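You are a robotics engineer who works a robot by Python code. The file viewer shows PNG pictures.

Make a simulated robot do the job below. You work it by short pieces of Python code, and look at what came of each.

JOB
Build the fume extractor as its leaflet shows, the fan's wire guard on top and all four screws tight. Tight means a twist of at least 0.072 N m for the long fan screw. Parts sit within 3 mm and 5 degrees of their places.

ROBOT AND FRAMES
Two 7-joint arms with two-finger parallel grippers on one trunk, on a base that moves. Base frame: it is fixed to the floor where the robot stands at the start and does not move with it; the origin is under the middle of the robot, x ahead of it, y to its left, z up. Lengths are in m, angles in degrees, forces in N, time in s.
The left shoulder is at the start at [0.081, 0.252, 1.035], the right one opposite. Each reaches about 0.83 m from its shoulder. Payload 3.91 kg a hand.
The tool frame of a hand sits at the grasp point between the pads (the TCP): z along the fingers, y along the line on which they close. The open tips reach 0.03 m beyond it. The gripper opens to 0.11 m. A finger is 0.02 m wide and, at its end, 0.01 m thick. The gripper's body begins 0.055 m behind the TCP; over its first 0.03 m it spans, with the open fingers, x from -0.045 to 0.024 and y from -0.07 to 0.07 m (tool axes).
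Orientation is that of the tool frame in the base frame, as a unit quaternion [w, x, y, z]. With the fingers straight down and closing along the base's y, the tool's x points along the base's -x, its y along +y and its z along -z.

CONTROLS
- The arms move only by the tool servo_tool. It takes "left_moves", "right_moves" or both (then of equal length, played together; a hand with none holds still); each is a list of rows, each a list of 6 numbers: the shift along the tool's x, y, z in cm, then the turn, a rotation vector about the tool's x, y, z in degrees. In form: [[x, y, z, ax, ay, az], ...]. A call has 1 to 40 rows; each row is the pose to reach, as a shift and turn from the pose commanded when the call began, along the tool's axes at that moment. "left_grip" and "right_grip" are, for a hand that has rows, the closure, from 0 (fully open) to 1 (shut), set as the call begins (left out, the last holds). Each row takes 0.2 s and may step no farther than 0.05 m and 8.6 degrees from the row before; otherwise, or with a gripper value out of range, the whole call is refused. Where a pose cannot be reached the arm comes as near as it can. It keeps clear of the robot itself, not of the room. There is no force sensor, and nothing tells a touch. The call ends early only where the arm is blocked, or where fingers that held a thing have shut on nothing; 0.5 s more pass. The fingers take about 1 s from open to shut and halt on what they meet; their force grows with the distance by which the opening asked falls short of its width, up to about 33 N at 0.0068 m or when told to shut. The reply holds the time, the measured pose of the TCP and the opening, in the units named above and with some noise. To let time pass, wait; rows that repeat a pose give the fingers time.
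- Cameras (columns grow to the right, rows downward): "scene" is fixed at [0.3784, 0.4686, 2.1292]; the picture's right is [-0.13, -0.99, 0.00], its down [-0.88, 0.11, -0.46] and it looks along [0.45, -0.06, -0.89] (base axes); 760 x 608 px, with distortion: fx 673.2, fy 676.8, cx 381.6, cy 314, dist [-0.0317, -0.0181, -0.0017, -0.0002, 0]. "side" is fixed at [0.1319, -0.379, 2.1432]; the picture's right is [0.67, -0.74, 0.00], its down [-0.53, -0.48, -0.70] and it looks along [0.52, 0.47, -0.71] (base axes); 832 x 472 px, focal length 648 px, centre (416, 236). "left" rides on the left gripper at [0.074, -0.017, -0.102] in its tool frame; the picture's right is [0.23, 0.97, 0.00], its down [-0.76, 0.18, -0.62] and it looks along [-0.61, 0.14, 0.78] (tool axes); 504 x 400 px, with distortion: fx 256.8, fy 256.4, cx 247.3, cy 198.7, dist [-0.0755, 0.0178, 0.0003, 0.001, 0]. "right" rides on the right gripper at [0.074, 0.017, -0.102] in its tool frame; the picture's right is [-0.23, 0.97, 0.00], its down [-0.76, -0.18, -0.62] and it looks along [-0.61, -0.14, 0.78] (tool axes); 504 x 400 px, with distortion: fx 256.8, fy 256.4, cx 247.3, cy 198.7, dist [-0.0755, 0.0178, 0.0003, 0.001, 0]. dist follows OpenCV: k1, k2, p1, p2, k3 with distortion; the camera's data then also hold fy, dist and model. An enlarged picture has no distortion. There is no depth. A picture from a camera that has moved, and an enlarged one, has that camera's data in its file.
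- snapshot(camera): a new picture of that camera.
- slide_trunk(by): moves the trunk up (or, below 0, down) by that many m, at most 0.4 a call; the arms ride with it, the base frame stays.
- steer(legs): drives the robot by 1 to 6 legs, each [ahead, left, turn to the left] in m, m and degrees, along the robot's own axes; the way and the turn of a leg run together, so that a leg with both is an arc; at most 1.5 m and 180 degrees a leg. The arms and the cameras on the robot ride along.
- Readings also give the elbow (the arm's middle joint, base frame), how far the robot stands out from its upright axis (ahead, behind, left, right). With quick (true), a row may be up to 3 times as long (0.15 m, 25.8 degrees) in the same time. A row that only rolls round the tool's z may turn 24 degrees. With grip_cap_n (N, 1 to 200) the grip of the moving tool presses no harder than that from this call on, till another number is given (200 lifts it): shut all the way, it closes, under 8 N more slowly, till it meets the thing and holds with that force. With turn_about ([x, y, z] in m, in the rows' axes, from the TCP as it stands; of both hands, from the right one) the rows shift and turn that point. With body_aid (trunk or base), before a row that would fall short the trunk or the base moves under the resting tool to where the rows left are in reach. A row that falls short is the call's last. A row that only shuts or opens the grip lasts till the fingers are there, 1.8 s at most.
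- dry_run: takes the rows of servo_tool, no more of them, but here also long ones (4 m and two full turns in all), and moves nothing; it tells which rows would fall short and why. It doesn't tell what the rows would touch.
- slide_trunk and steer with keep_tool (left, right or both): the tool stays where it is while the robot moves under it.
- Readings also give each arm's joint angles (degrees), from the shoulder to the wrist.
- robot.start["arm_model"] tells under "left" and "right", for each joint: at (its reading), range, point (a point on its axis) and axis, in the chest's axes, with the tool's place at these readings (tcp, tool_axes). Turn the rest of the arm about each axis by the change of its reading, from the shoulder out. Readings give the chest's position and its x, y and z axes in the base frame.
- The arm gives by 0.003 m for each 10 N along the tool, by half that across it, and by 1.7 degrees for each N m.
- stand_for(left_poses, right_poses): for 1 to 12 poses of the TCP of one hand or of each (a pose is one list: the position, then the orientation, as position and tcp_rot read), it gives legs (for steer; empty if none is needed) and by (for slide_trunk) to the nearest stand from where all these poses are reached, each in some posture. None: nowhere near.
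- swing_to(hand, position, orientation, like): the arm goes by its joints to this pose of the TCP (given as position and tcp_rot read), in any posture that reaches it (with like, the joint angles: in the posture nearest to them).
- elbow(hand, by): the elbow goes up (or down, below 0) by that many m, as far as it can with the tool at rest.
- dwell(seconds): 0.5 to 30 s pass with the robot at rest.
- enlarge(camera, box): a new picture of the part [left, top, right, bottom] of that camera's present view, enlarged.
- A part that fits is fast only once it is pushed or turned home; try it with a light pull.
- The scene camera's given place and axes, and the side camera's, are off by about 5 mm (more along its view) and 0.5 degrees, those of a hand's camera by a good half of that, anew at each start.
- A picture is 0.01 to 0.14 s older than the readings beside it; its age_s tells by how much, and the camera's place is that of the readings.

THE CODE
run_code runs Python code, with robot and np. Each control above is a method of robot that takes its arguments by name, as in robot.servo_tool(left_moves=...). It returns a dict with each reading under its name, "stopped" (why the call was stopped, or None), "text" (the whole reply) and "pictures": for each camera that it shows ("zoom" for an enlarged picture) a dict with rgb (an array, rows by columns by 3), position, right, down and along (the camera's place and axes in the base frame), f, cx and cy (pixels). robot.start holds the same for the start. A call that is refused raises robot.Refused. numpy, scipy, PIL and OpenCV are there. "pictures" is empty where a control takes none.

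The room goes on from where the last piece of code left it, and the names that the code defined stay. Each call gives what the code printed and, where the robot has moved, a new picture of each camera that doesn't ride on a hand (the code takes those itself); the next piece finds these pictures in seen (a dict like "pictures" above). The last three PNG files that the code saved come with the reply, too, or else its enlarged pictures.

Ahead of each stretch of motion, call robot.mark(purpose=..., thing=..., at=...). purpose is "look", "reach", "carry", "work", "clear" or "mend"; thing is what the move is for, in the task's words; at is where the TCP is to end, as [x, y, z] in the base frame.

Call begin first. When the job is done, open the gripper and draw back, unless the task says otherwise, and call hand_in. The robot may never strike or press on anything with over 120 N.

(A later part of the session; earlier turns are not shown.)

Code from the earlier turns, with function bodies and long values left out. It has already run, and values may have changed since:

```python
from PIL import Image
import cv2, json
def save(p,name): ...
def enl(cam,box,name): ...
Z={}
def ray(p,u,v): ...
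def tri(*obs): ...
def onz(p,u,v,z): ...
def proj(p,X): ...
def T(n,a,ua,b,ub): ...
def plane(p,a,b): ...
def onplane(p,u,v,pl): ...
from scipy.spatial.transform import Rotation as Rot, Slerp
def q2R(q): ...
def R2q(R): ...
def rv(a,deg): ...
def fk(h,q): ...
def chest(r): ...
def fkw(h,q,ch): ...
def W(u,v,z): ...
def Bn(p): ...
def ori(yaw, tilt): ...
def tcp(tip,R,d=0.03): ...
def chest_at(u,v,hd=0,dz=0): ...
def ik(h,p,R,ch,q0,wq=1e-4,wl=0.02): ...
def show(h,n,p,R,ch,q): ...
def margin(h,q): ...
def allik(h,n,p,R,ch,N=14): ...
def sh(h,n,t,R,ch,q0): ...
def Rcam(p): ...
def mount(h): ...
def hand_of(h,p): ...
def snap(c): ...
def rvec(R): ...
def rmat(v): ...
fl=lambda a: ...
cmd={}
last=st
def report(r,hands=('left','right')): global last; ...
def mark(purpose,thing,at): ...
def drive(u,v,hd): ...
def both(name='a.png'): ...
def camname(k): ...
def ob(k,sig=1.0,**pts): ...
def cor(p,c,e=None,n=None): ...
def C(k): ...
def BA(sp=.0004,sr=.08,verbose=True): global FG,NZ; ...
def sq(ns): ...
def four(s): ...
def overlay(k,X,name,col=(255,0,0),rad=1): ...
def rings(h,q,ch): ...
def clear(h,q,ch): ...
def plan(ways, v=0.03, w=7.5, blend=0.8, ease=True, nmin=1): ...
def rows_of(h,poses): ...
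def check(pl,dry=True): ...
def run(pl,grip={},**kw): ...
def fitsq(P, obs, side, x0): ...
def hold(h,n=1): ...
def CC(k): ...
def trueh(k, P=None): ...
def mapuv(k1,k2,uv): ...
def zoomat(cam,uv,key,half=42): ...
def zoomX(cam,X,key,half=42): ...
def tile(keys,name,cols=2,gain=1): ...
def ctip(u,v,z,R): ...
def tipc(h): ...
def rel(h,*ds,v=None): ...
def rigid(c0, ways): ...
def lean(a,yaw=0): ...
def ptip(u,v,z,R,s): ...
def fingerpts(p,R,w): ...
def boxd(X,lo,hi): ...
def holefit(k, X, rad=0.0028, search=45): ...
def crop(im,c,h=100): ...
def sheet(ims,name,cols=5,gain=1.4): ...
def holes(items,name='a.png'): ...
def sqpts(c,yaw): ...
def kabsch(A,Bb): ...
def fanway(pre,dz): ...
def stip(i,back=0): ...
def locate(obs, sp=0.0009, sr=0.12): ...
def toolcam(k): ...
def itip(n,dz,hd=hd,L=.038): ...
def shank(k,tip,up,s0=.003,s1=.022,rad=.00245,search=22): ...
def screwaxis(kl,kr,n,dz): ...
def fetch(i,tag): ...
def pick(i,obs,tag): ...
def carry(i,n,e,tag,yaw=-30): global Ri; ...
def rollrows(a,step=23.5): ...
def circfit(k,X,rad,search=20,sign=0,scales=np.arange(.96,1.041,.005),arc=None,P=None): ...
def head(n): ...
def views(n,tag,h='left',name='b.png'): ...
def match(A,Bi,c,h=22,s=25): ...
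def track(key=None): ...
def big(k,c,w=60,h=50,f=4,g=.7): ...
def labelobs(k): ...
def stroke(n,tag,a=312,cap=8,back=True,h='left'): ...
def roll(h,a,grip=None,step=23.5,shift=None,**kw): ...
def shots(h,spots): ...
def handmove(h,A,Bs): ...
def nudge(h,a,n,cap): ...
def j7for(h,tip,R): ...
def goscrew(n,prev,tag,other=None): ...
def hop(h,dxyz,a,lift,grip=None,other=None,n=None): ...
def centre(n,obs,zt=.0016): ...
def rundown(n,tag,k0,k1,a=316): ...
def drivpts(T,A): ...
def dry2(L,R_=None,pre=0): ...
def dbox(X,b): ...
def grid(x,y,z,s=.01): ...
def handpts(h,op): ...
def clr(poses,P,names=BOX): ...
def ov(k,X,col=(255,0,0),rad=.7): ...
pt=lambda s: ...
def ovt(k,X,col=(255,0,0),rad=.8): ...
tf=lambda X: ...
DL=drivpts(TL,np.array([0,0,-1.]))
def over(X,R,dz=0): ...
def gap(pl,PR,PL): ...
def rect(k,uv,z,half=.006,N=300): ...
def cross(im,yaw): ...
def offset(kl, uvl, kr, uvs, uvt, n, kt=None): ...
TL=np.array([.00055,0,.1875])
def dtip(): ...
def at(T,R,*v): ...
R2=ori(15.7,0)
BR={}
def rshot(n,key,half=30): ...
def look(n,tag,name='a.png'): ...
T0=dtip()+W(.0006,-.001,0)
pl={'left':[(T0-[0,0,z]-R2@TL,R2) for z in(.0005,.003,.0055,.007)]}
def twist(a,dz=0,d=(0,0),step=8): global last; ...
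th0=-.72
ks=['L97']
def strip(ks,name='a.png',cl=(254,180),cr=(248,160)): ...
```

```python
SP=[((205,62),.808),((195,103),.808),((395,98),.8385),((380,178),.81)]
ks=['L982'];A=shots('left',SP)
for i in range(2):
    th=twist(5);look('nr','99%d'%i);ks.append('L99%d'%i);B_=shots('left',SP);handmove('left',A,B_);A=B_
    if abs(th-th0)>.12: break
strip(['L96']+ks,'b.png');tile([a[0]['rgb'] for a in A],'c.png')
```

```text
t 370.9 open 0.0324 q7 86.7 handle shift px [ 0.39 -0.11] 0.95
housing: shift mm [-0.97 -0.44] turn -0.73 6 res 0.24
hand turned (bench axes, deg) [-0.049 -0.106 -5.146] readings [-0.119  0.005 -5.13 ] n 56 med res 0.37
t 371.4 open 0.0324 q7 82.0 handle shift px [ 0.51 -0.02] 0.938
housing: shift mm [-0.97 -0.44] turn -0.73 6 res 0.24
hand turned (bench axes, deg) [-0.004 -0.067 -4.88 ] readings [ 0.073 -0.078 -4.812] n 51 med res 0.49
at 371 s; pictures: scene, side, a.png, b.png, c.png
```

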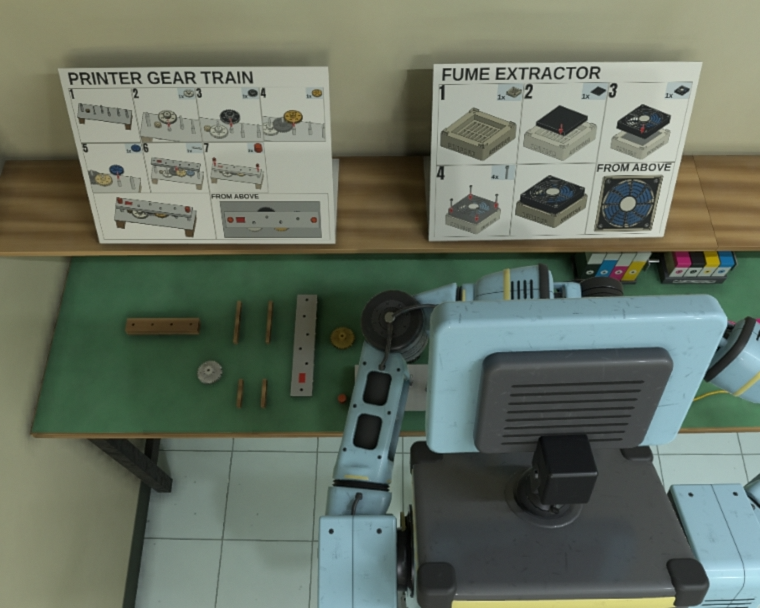

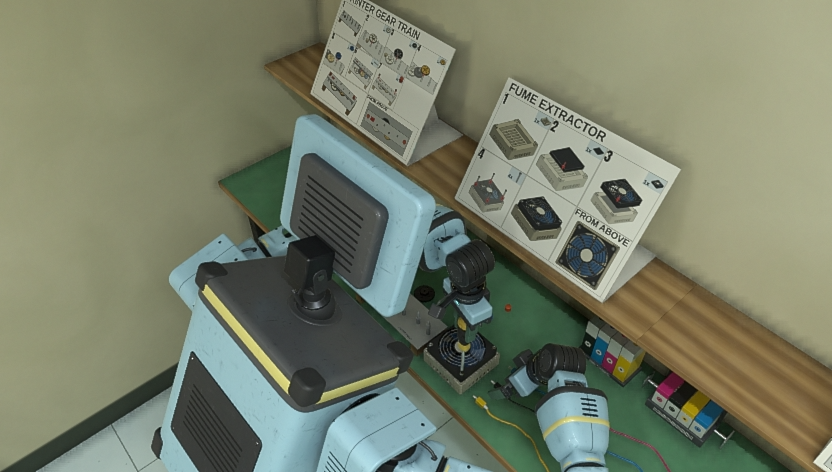

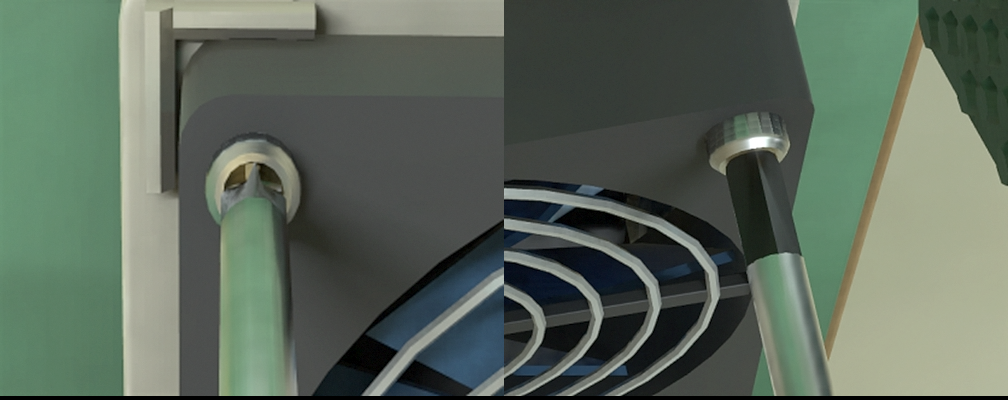

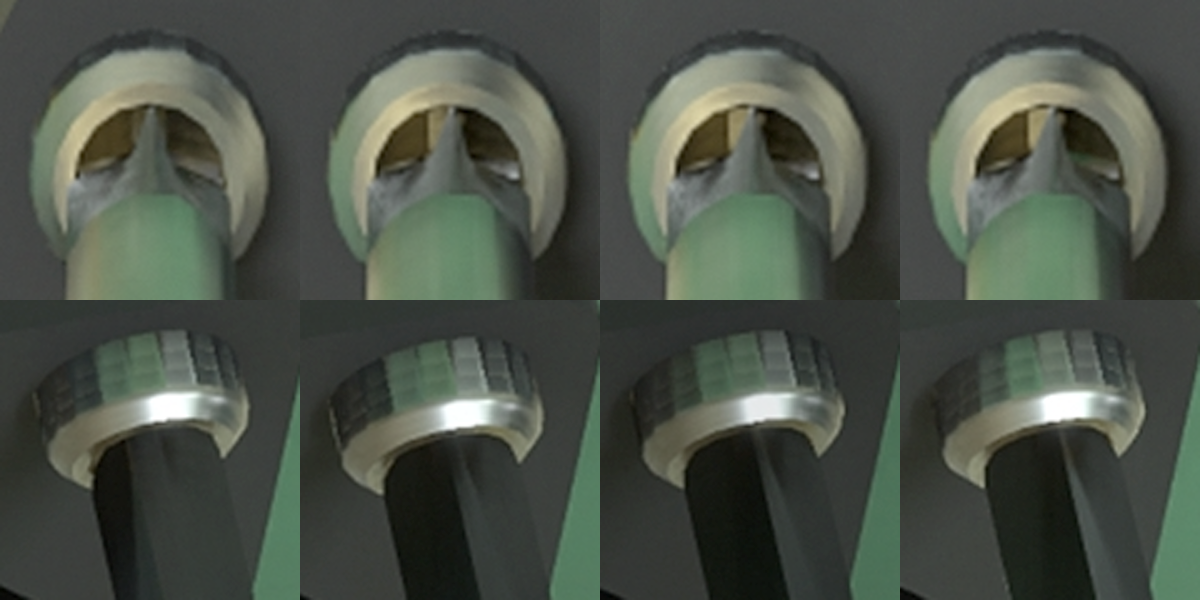

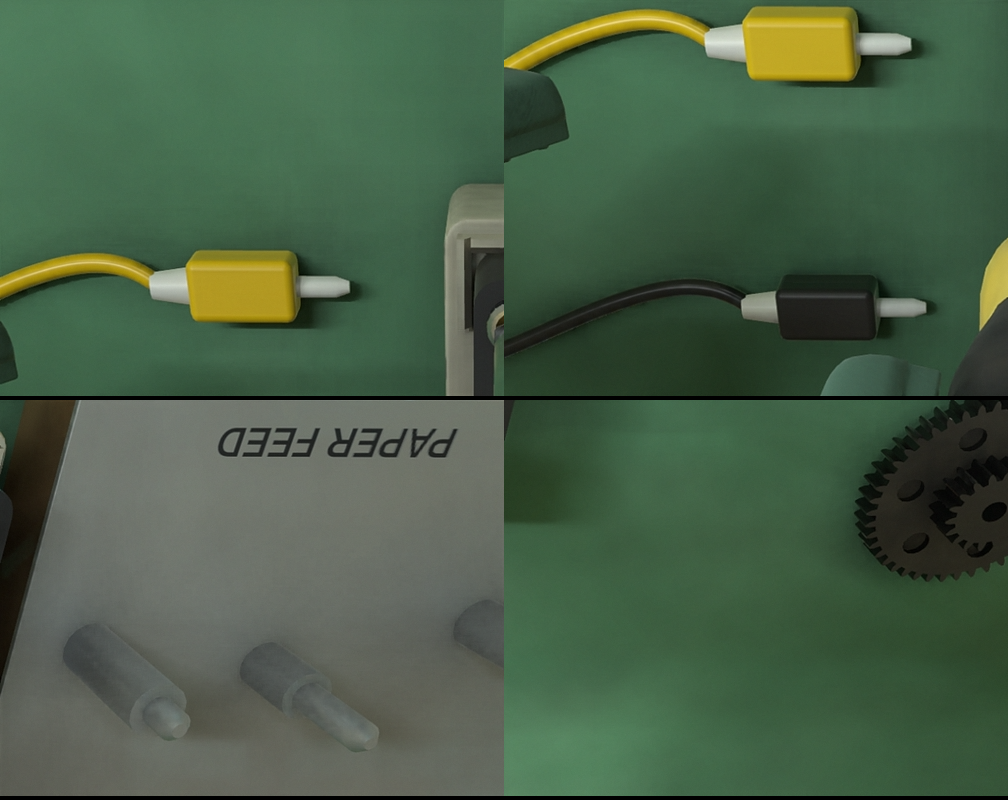

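```python
def rise(k0,k1,cb,cf):
    a,s=match(Z[k0]['rgb'],Z[k1]['rgb'],cb,16,30);b,s2=match(Z[k0]['rgb'],Z[k1]['rgb'],cf,50,30);return np.round(a-b,1),round(float(s),2)
ks=['L991'];tot=29
for i in range(5):
    th=twist(6,.0014 if i==0 else 0);tot+=6;look('nr','100%d'%i);ks.append('L100%d'%i);rs=rise('R991','R100%d'%i,(272,254),(130,250))
    print('   total',tot,'rise px',rs,'lag',rvec(cmd['left'][1].T@hand_of('left',snap('left'))[1]).round(2))
    if abs(th-th0)>.1 or rs[0][1]>4: break
strip(ks[-5:],'b.png')
```

```text
t 371.9 open 0.0324 q7 76.0 handle shift px [ 0.57 -0.07] 0.931
housing: shift mm [-0.96 -0.44] turn -0.73 6 res 0.24
   total 35 rise px (array([ 0.8, -0.8]), 0.99) lag [-0.27 -0.14 -0.38]
t 372.6 open 0.0324 q7 70.1 handle shift px [ 0.76 -0.03] 0.94
housing: shift mm [-1.   -0.41] turn -0.72 6 res 0.13
   total 41 rise px (array([ 1.3, -0.5]), 0.96) lag [-0.26 -0.15 -0.49]
t 373.3 open 0.0324 q7 64.2 handle shift px [ 1.07 -0.1 ] 0.931
housing: shift mm [-1.   -0.42] turn -0.73 6 res 0.12
   total 47 rise px (array([0.8, 0.3]), 0.94) lag [-0.05  0.11 -0.52]
t 374.0 open 0.0324 q7 58.2 handle shift px [1.38 0.01] 0.914
housing: shift mm [-0.29 -1.24] turn -1.93 6 res 0.16
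   total 53 rise px (array([3.2, 2.4]), 0.93) lag [-0.13 -0.01 -0.62]
at 374 s; pictures: scene, side, a.png, b.png
```

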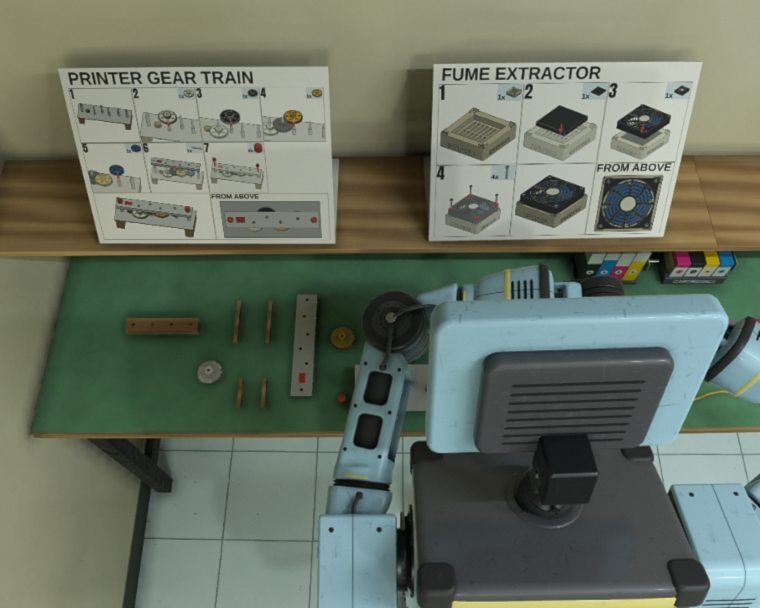

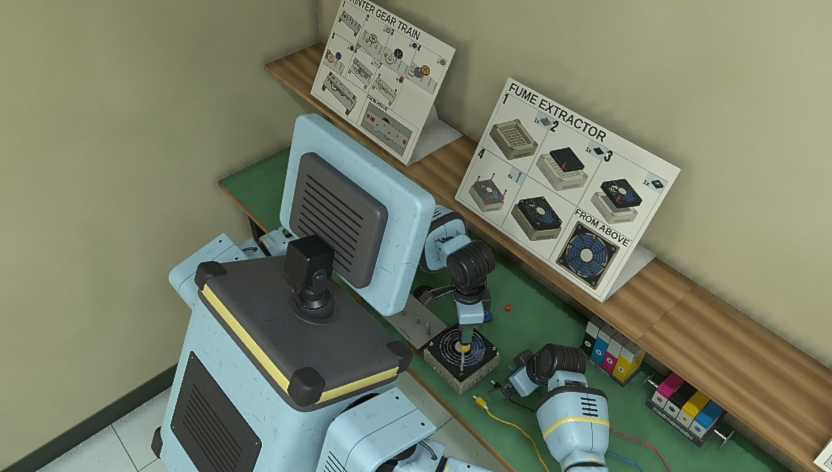

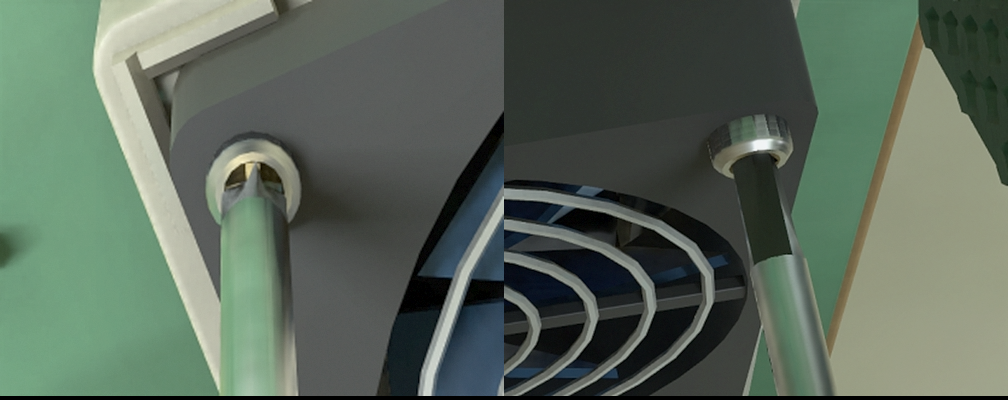

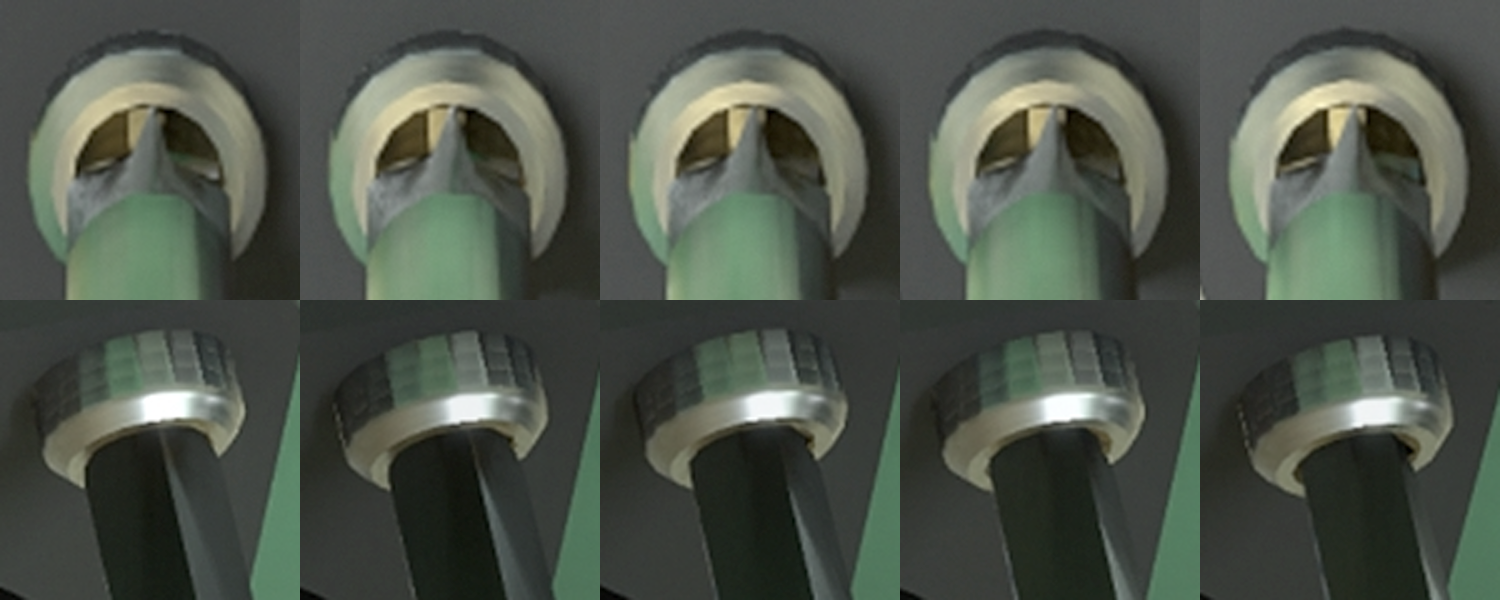

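```python
Z['L101']=snap('left');Image.fromarray(cv2.resize(Z['L101']['rgb'],None,fx=2,fy=2)).save('a.png');print(last['left_joint angles'])
```

```text
[128.7, -6.1, -79.0, 86.8, 99.9, -100.5, 58.2]
at 374 s; pictures: a.png
```

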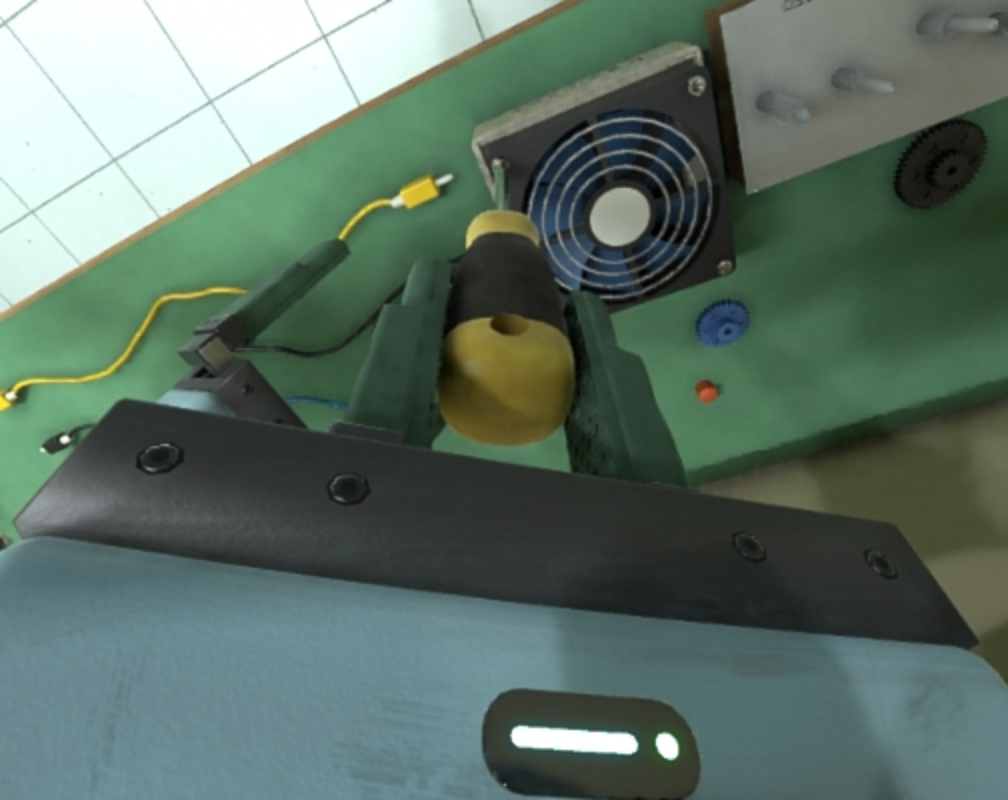

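```python
SP=[((80,62),0.),((190,20),0.),((42,95),0.),((195,112),.808),((378,180),.81),((462,92),.81),((320,95),.866),((42,165),.804)]
A=shots('left',SP);A2=shots('left',SP);handmove('left',A,A2)
mark('clear','long fan screw',cmd['left'][0]+[0,0,.009])
p0,Ra=cmd['left'];r=run({'left':[(p0+[0,0,z],Ra) for z in(.003,.009)]})
B_=shots('left',SP);handmove('left',A2,B_);handmove('left',A2[:3]+A2[4:6],B_[:3]+B_[4:6]);handmove('left',A2[3:],B_[3:]);track();look('nr','102')
```

```text
hand turned (bench axes, deg) [-0. -0. -0.] readings [0. 0. 0.] n 99 med res 0.01
t 374.8 stopped None chest [0.4766, 0.2452, 1.1284] [0.8739, -0.1045, -0.4747]
left tipB [0.789  0.1822 1.0301] open 0.0324 q [129.2, -6.3, -78.5, 86.4, 100.1, -101.2, 57.4] elbowB [0.78 0.48 1.19]
   cam-cmd mm [ 0.6  -2.26  2.03] read-cmd [-1.39 -2.24  0.78] rot [-0.513  0.001  0.254]
   clear [0.112 0.7   1.126]
hand turned (bench axes, deg) [ 0.208 -0.257 -0.803] readings [ 0.317 -0.222 -0.873] n 91 med res 0.21
hand turned (bench axes, deg) [ 0.204 -0.255 -0.804] readings [ 0.317 -0.222 -0.873] n 55 med res 0.09
hand turned (bench axes, deg) [ 0.307 -0.366 -0.763] readings [ 0.317 -0.222 -0.873] n 78 med res 0.25
housing: shift mm [ 1.65 -0.43] turn -3.90 6 res 0.55
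at 375 s; pictures: scene, side, a.png
```

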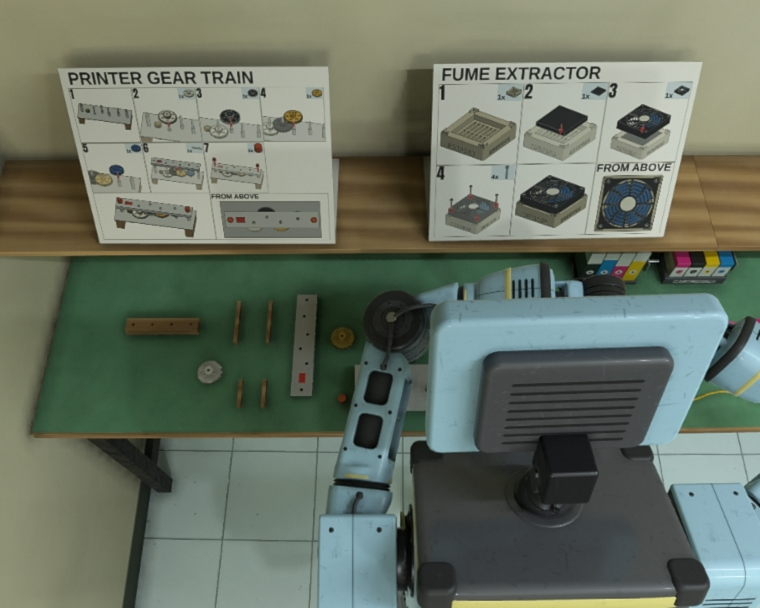

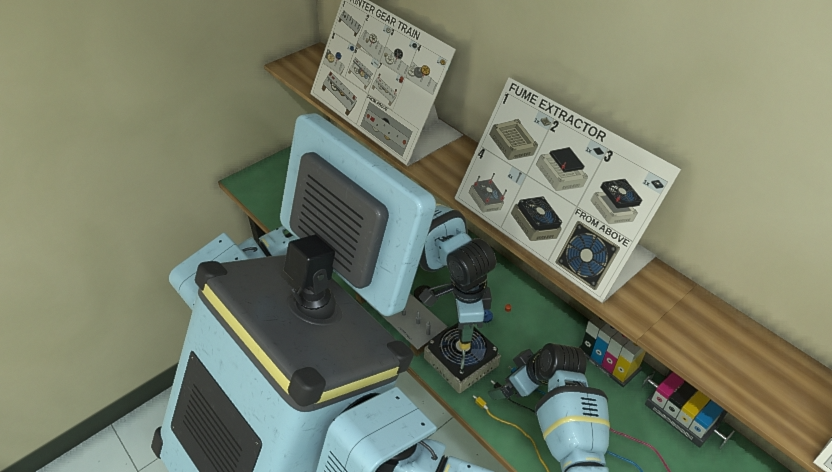

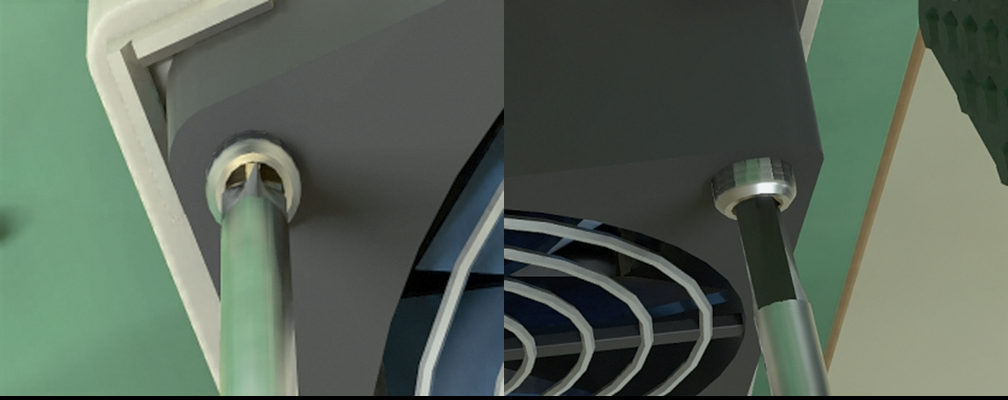

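```python
mark('mend','fume extractor',cmd['left'][0]-[0,0,.008])
p0,Ra=cmd['left'];r=run({'left':[(p0-[0,0,z],Ra) for z in(.0035,.0065,.008)]});track();look('nr','103')
for k,a in [('L94',0),('L96',0),('L97',4),('L980',9),('L981',14),('L982',19),('L990',24),('L991',29),('L1000',35),('L1001',41),('L1002',47),('L1003',53),('L102',53),('L103',53)]:
    p,R=hand_of('left',Z[k]);print(k,a,rvec((R2@rv([0,0,1],a)).T@R).round(2),'lean',np.degrees(Bn(R[:,2]))[:2].round(2),(Bn(p)*1e3).round(1))
```

```text
t 375.8 stopped None chest [0.4763, 0.2454, 1.1285] [0.8741, -0.1046, -0.4743]
left tipB [0.7886 0.1817 1.0257] open 0.0324 q [128.5, -6.3, -78.7, 86.6, 99.9, -100.8, 57.6] elbowB [0.78 0.48 1.18]
   cam-cmd mm [ 0.5  -2.7   5.67] read-cmd [-1.77 -2.49  3.68] rot [-0.102  0.344  0.102]
   clear [0.111 0.7   1.123]
housing: shift mm [-1.14 -1.88] turn -2.55 6 res 0.25
L94 0 [ 0.15 -0.06  0.29] lean [ 0.1  -0.13] [ 787.5  183.9 1059.4]
L96 0 [ 0.21 -0.02  0.49] lean [ 0.07 -0.2 ] [ 789.3  183.4 1055.2]
L97 4 [ 0.29 -0.11 -0.18] lean [ 0.17 -0.26] [ 789.1  182.7 1055.3]
L980 9 [ 0.27 -0.09 -0.2 ] lean [ 0.12 -0.26] [ 789.3  184.1 1054.5]
L981 14 [-0.04  0.04 -0.11] lean [-0.05  0.04] [ 789.1  182.4 1054.3]
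L982 19 [-0.05 -0.13 -0.33] lean [0.14 0.05] [ 788.1  183.  1055.1]
L990 24 [ 0.07 -0.14 -0.2 ] lean [ 0.13 -0.08] [ 788.6  182.  1054.9]
L991 29 [-0.02 -0.2  -0.39] lean [ 0.2  -0.03] [ 787.5  183.1 1055.6]
L1000 35 [-0.27 -0.14 -0.38] lean [0.22 0.21] [ 787.4  182.7 1056.2]
L1001 41 [-0.26 -0.15 -0.49] lean [0.25 0.17] [ 787.6  181.9 1055.5]
L1002 47 [-0.05  0.11 -0.52] lean [-0.07  0.1 ] [ 788.6  182.4 1055.5]
L1003 53 [-0.13 -0.01 -0.62] lean [0.09 0.09] [ 789.9  183.8 1056.2]
L102 53 [-0.51  0.    0.25] lean [0.31 0.41] [ 788.8  182.  1060.1]
L103 53 [-0.1   0.34  0.1 ] lean [-0.21  0.29] [ 788.8  181.6 1055.7]
at 376 s; pictures: scene, side, a.png
```

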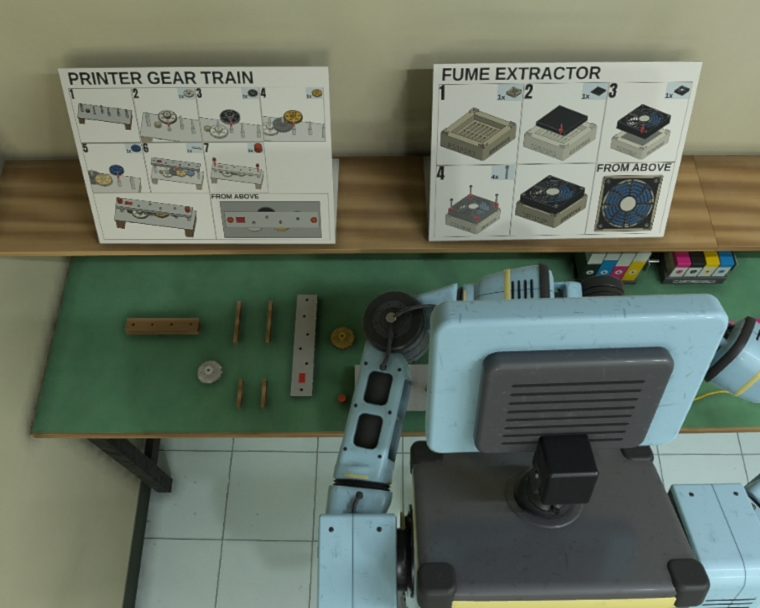

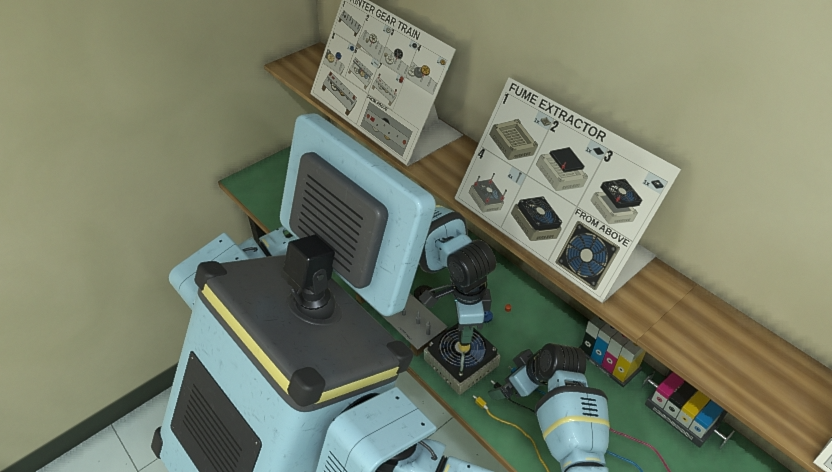

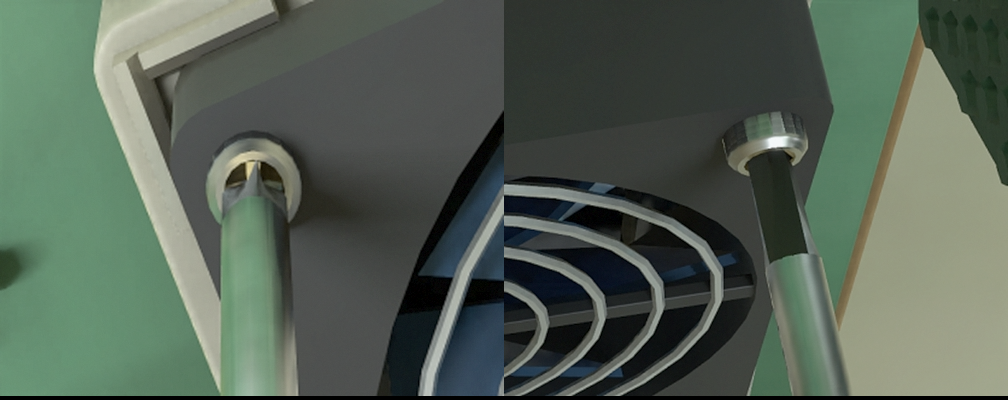

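```python
mark('clear','long fan screw',cmd['left'][0]+[0,0,.006])
twist(-5);look('nr','104')
p0,Ra=cmd['left'];r=run({'left':[(p0+[0,0,z],Ra) for z in(.003,.006)]});track();look('nr','105')
strip(['L1003','L103','L104','L105'],'b.png',cr=(258,160))
```

```text
t 376.3 open 0.0324 q7 62.4 handle shift px [1.01 0.1 ] 0.924
housing: shift mm [-1.15 -1.88] turn -2.54 6 res 0.26
t 377.2 stopped None chest [0.4765, 0.2451, 1.1284] [0.874, -0.1045, -0.4745]
left tipB [0.7882 0.1816 1.0286] open 0.0324 q [129.0, -6.0, -78.4, 87.1, 99.8, -100.6, 62.5] elbowB [0.79 0.49 1.18]
   cam-cmd mm [-0.27 -2.63  2.53] read-cmd [-1.68 -0.1   3.08] rot [-0.044 -0.418  0.328]
   clear [0.113 0.698 1.126]
housing: shift mm [-0.93 -2.04] turn -2.46 6 res 0.24
at 377 s; pictures: scene, side, a.png, b.png
```

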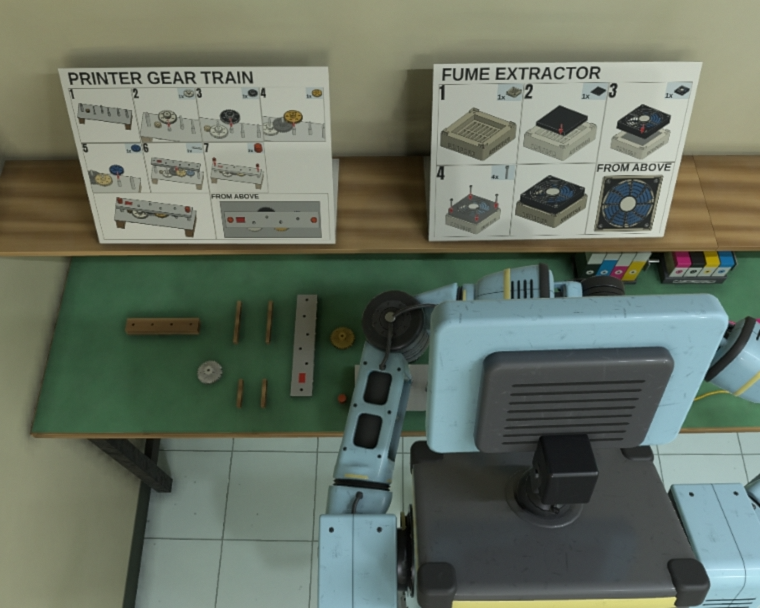

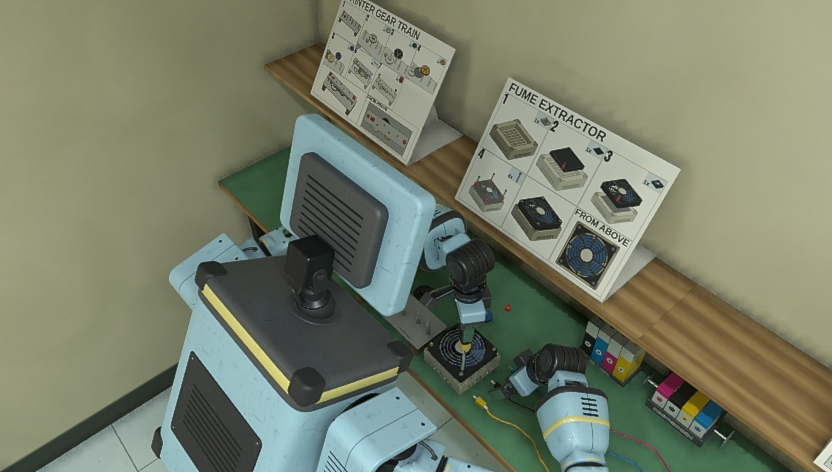

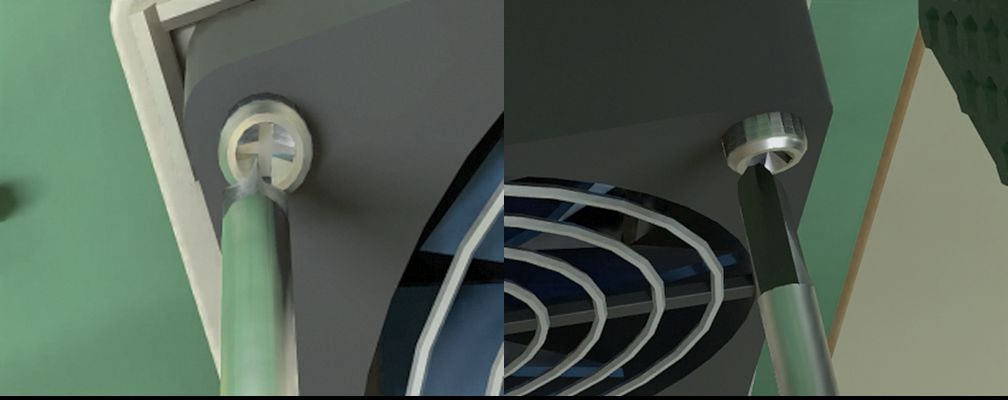

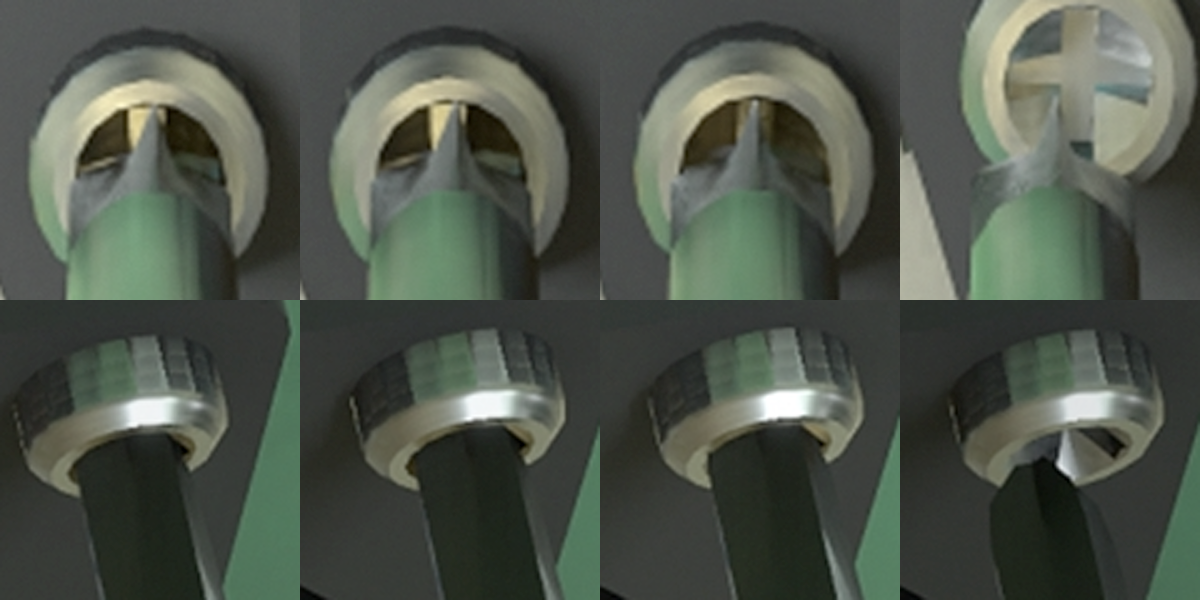

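```python
dx=offset('L105',(265,148),'R105',(263,158),(253,163),'nr')
CAPT=dtip()+dx-head('nr');print('cmd-true',Bn(CAPT)*1e3)
def hopto(n,yaw,h=.004,lift=.016):
    T0=dtip();T1=head(n)+CAPT;Ra=cmd['left'][1];Rb=ori(yaw,0);s=Slerp([0,1],Rot.from_matrix([Ra,Rb]))
    a=T0+(T1-T0)*.04;a[2]=T1[2]+lift;b=T0+(T1-T0)*.94;b[2]=T1[2]+max(lift,h+.004)
    pl=plan({'left':[at(a,Ra,.015),at(b,s(.9).as_matrix(),.03),at(T1+[0,0,h],Rb,.008)]},w=8.3,blend=.6);check(pl,False)
    clr(pl['left'],DL,['housing']);clr(pl['left'],handpts('left',.033),['shelf']);return pl
pl=hopto('nl',14.3)
mark('carry','screwdriver',pl['left'][-1][0]);r=run(pl);look('nl','106')
zoomX('left',head('nr'),'L106nr',21);zoomX('left',head('fl'),'L106fl',21);zoomX('left',head('fr'),'L106fr',21);tile(['L106nr','L106fl','L106fr'],'b.png')
```

```text
tip->head mm [-2.03  2.12 -1.52] res [ 2.2  3.   4.  -2. ] lean [ 0.38 -0.19]
cmd-true [-0.9676  3.3013 -2.5914]
left 9 rows; shelf mm [111 110 110 110 110 110 111 111 110] wall 0.591 low 1.129 margin 14 err 0.0000 [134.  13. -83. 105. 107. -96. 108.]
   housing [ 4 11 11 11 11 11  9  2  0]
   shelf [104 107 113 120 128 129 122 119 117]
t 379.4 stopped None chest [0.4767, 0.243, 1.1279] [0.8736, -0.1044, -0.4753]
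left tipB [0.7913 0.2893 1.0315] open 0.0324 q [134.8, 13.2, -84.0, 104.9, 107.8, -95.0, 107.5] elbowB [0.78 0.6  1.22]
   cam-cmd mm [ 1.29 -2.46  2.95] read-cmd [ 0.4  -1.51  1.67] rot [ 0.118 -0.24   0.291]
   clear [0.111 0.593 1.153]
at 379 s; pictures: scene, side, a.png, b.png
```

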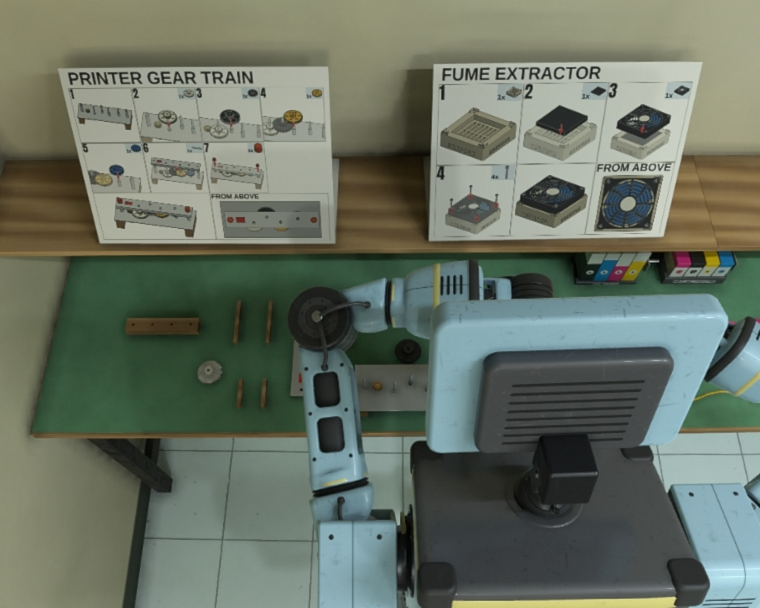

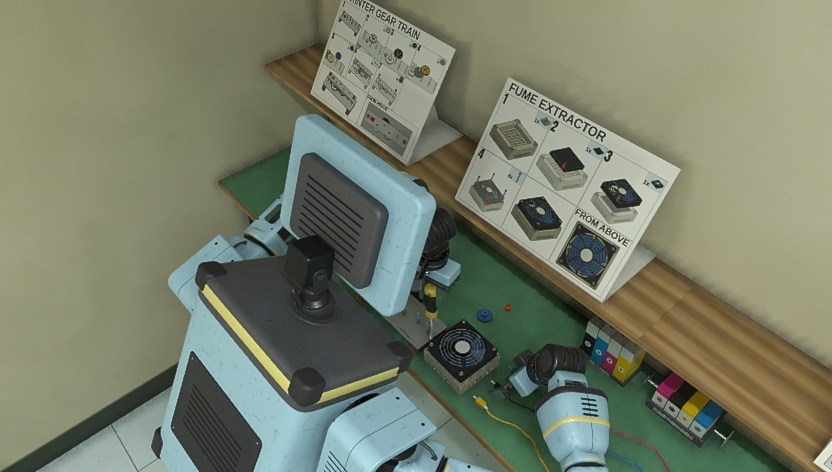

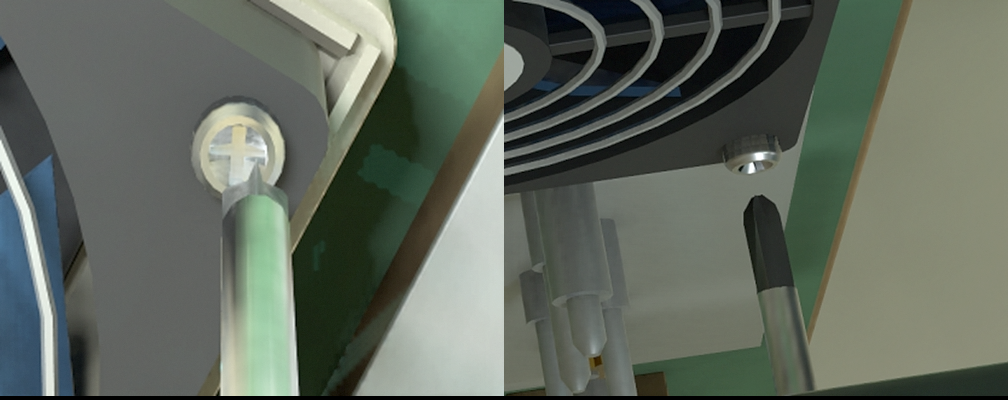

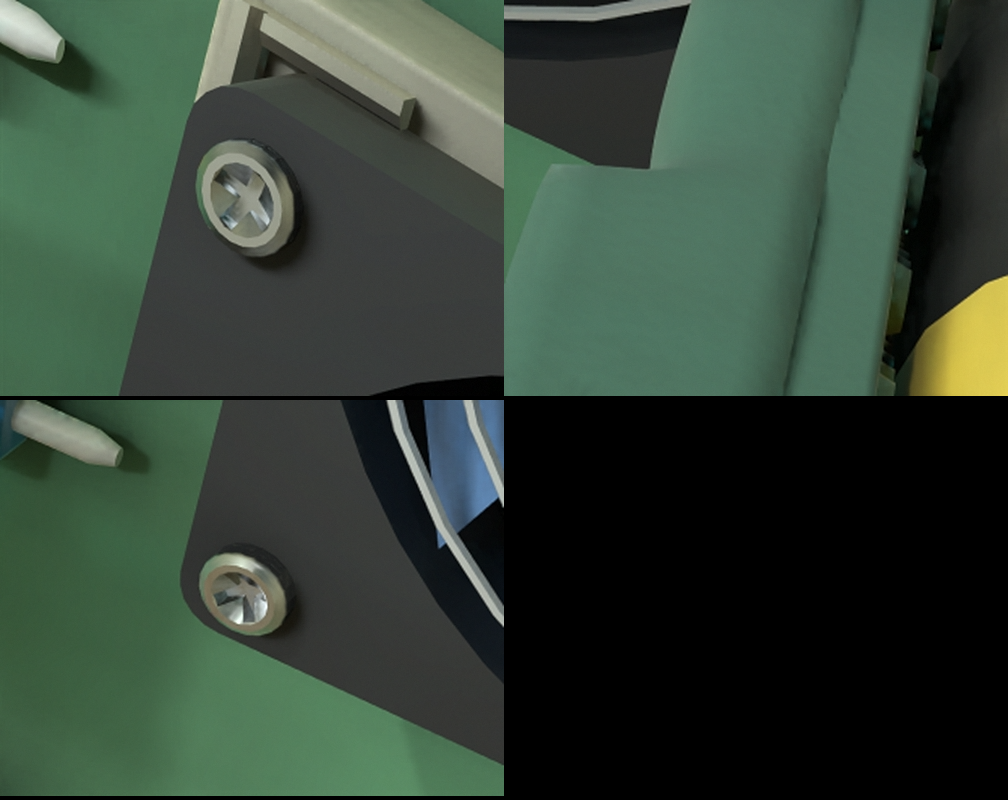

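```python
def retip(k,uv):
    global TL
    d=onz(toolcam(k),*uv,.183)-onz(toolcam('L96'),254.3,164.5,.183);TL=TL0+d;print('TL',TL*1e3)
TL0=onz(toolcam('L96'),253.5,184,.1845);TL0[2]=.1875;print(TL0*1e3)
retip('L106',(256,161.5))
dx=offset('L106',(238,153),'R106',(247,165),(255,196),'nl')
z=head('nr')[2]
a=rect('L106nr',(242,199),z);b=rect('L106',(238,153),z);c=rect('L106fr',(240,197),z)
Image.fromarray(np.vstack([np.hstack([a,b,c]),np.hstack([cross(a,-21),cross(b,25),cross(c,25)])])).save('a.png')
strip(['L96','L106'],'b.png')
```

```text
[  1.3366  -0.1879 187.5   ]
TL [  1.6266  -0.0941 187.5   ]
tip->head mm [ 0.27 -1.68 -4.84] res [-0.2  0.5  0.8 -0.4] lean [ 0.26 -0.06]
at 379 s; pictures: a.png, b.png
```

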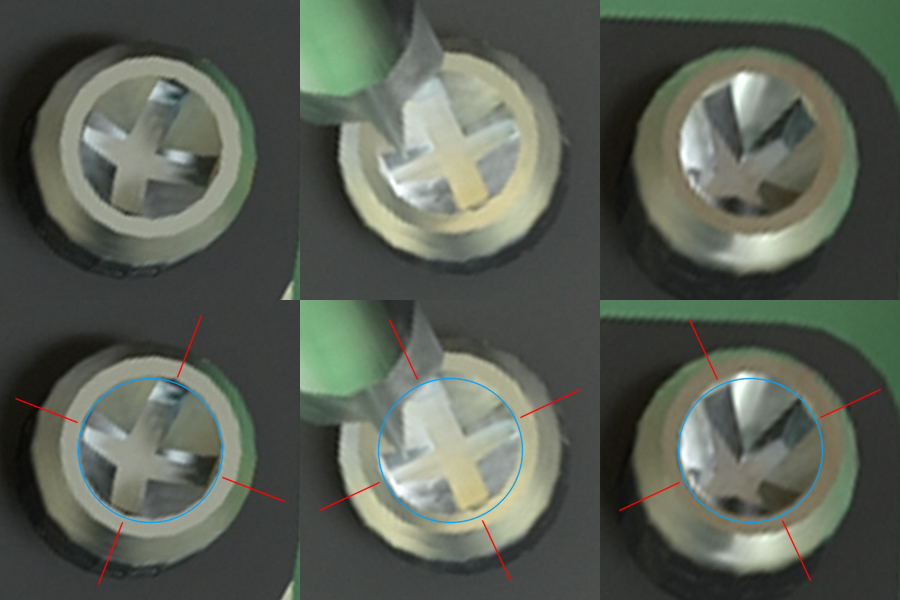

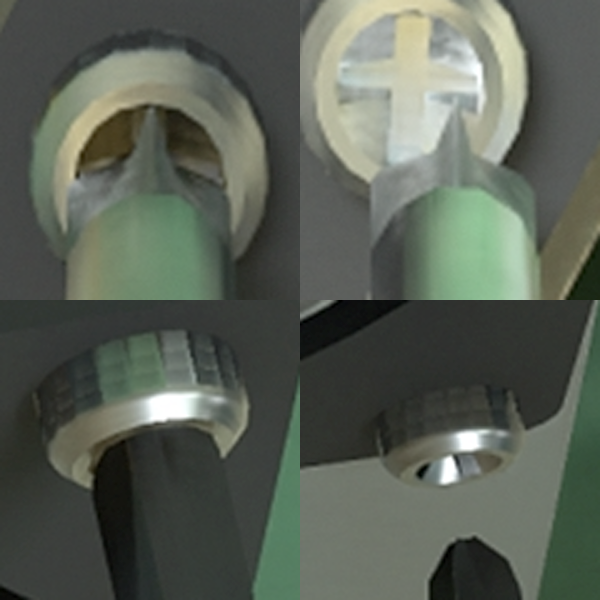

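```python
def seat(n,dx,yaw=None,over=.0033,tag='x'):
    R=cmd['left'][1] if yaw is None else ori(yaw,0);T=dtip()+dx;g=-dx[2]
    zs=[max(g*.55,.0015),-.0005,-.0035,-.003-over]
    pl={'left':[(T+[0,0,z]-R@TL,R) for z in zs]}
    mark('work','long fan screw',pl['left'][-1][0]);run(pl);look(n,tag);return track()
th0=seat('nl',dx,13.6,tag='107')
```

```text
t 380.5 stopped None chest [0.4762, 0.2432, 1.128] [0.8739, -0.1045, -0.4748]
left tipB [0.7895 0.2881 1.0254] open 0.0324 q [134.1, 13.0, -84.5, 105.3, 106.9, -94.4, 107.3] elbowB [0.78 0.59 1.21]
   cam-cmd mm [-0.81 -2.    8.01] read-cmd [-0.63 -1.92  4.91] rot [ 0.186 -0.354  0.091]
   clear [0.112 0.595 1.15 ]
housing: shift mm [-0.93 -1.97] turn -2.43 7 res 0.27
at 381 s; pictures: scene, side, a.png
```

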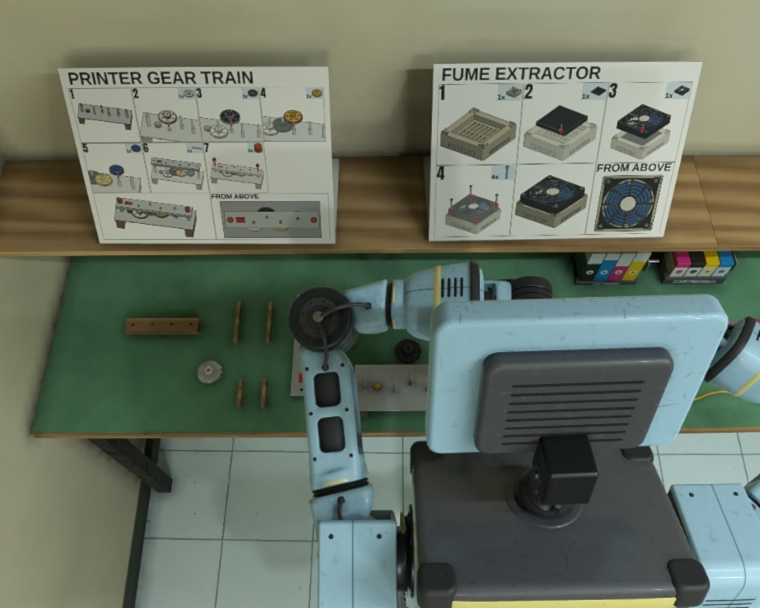

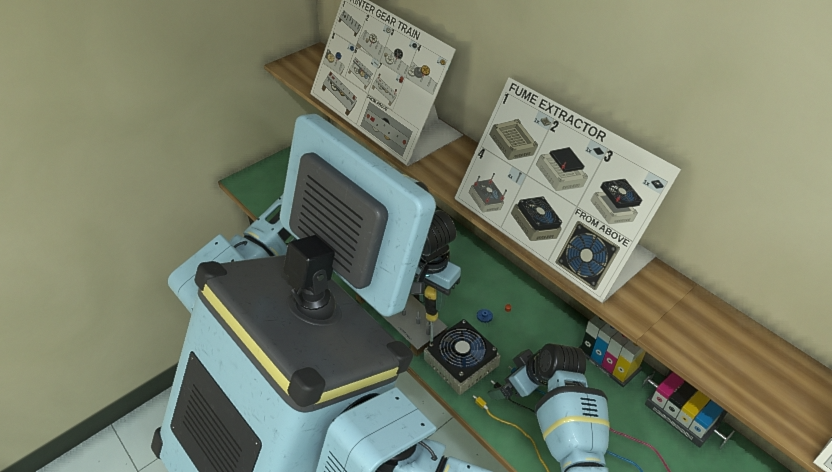

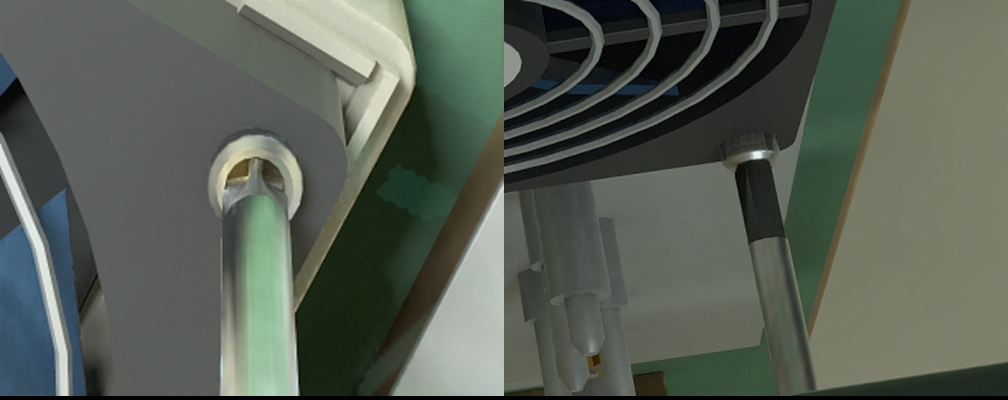

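```python
def lag(): print('lag',rvec(cmd['left'][1].T@hand_of('left',snap('left'))[1]).round(2))
twist(50,step=8.4);lag();look('nl','108');strip(['L107','L108'],'b.png')
zoomX('left',head('fl'),'L108fl',21);zoomX('left',head('fr'),'L108fr',21);tile(['L108fl','L108fr'],'c.png')
```

```text
t 382.2 open 0.0324 q7 59.4 handle shift px [1.03 0.4 ] 0.906
housing: shift mm [-0.94 -1.98] turn -2.44 7 res 0.28
lag [-0.31 -0.08 -0.9 ]
at 382 s; pictures: scene, side, a.png, b.png, c.png
```

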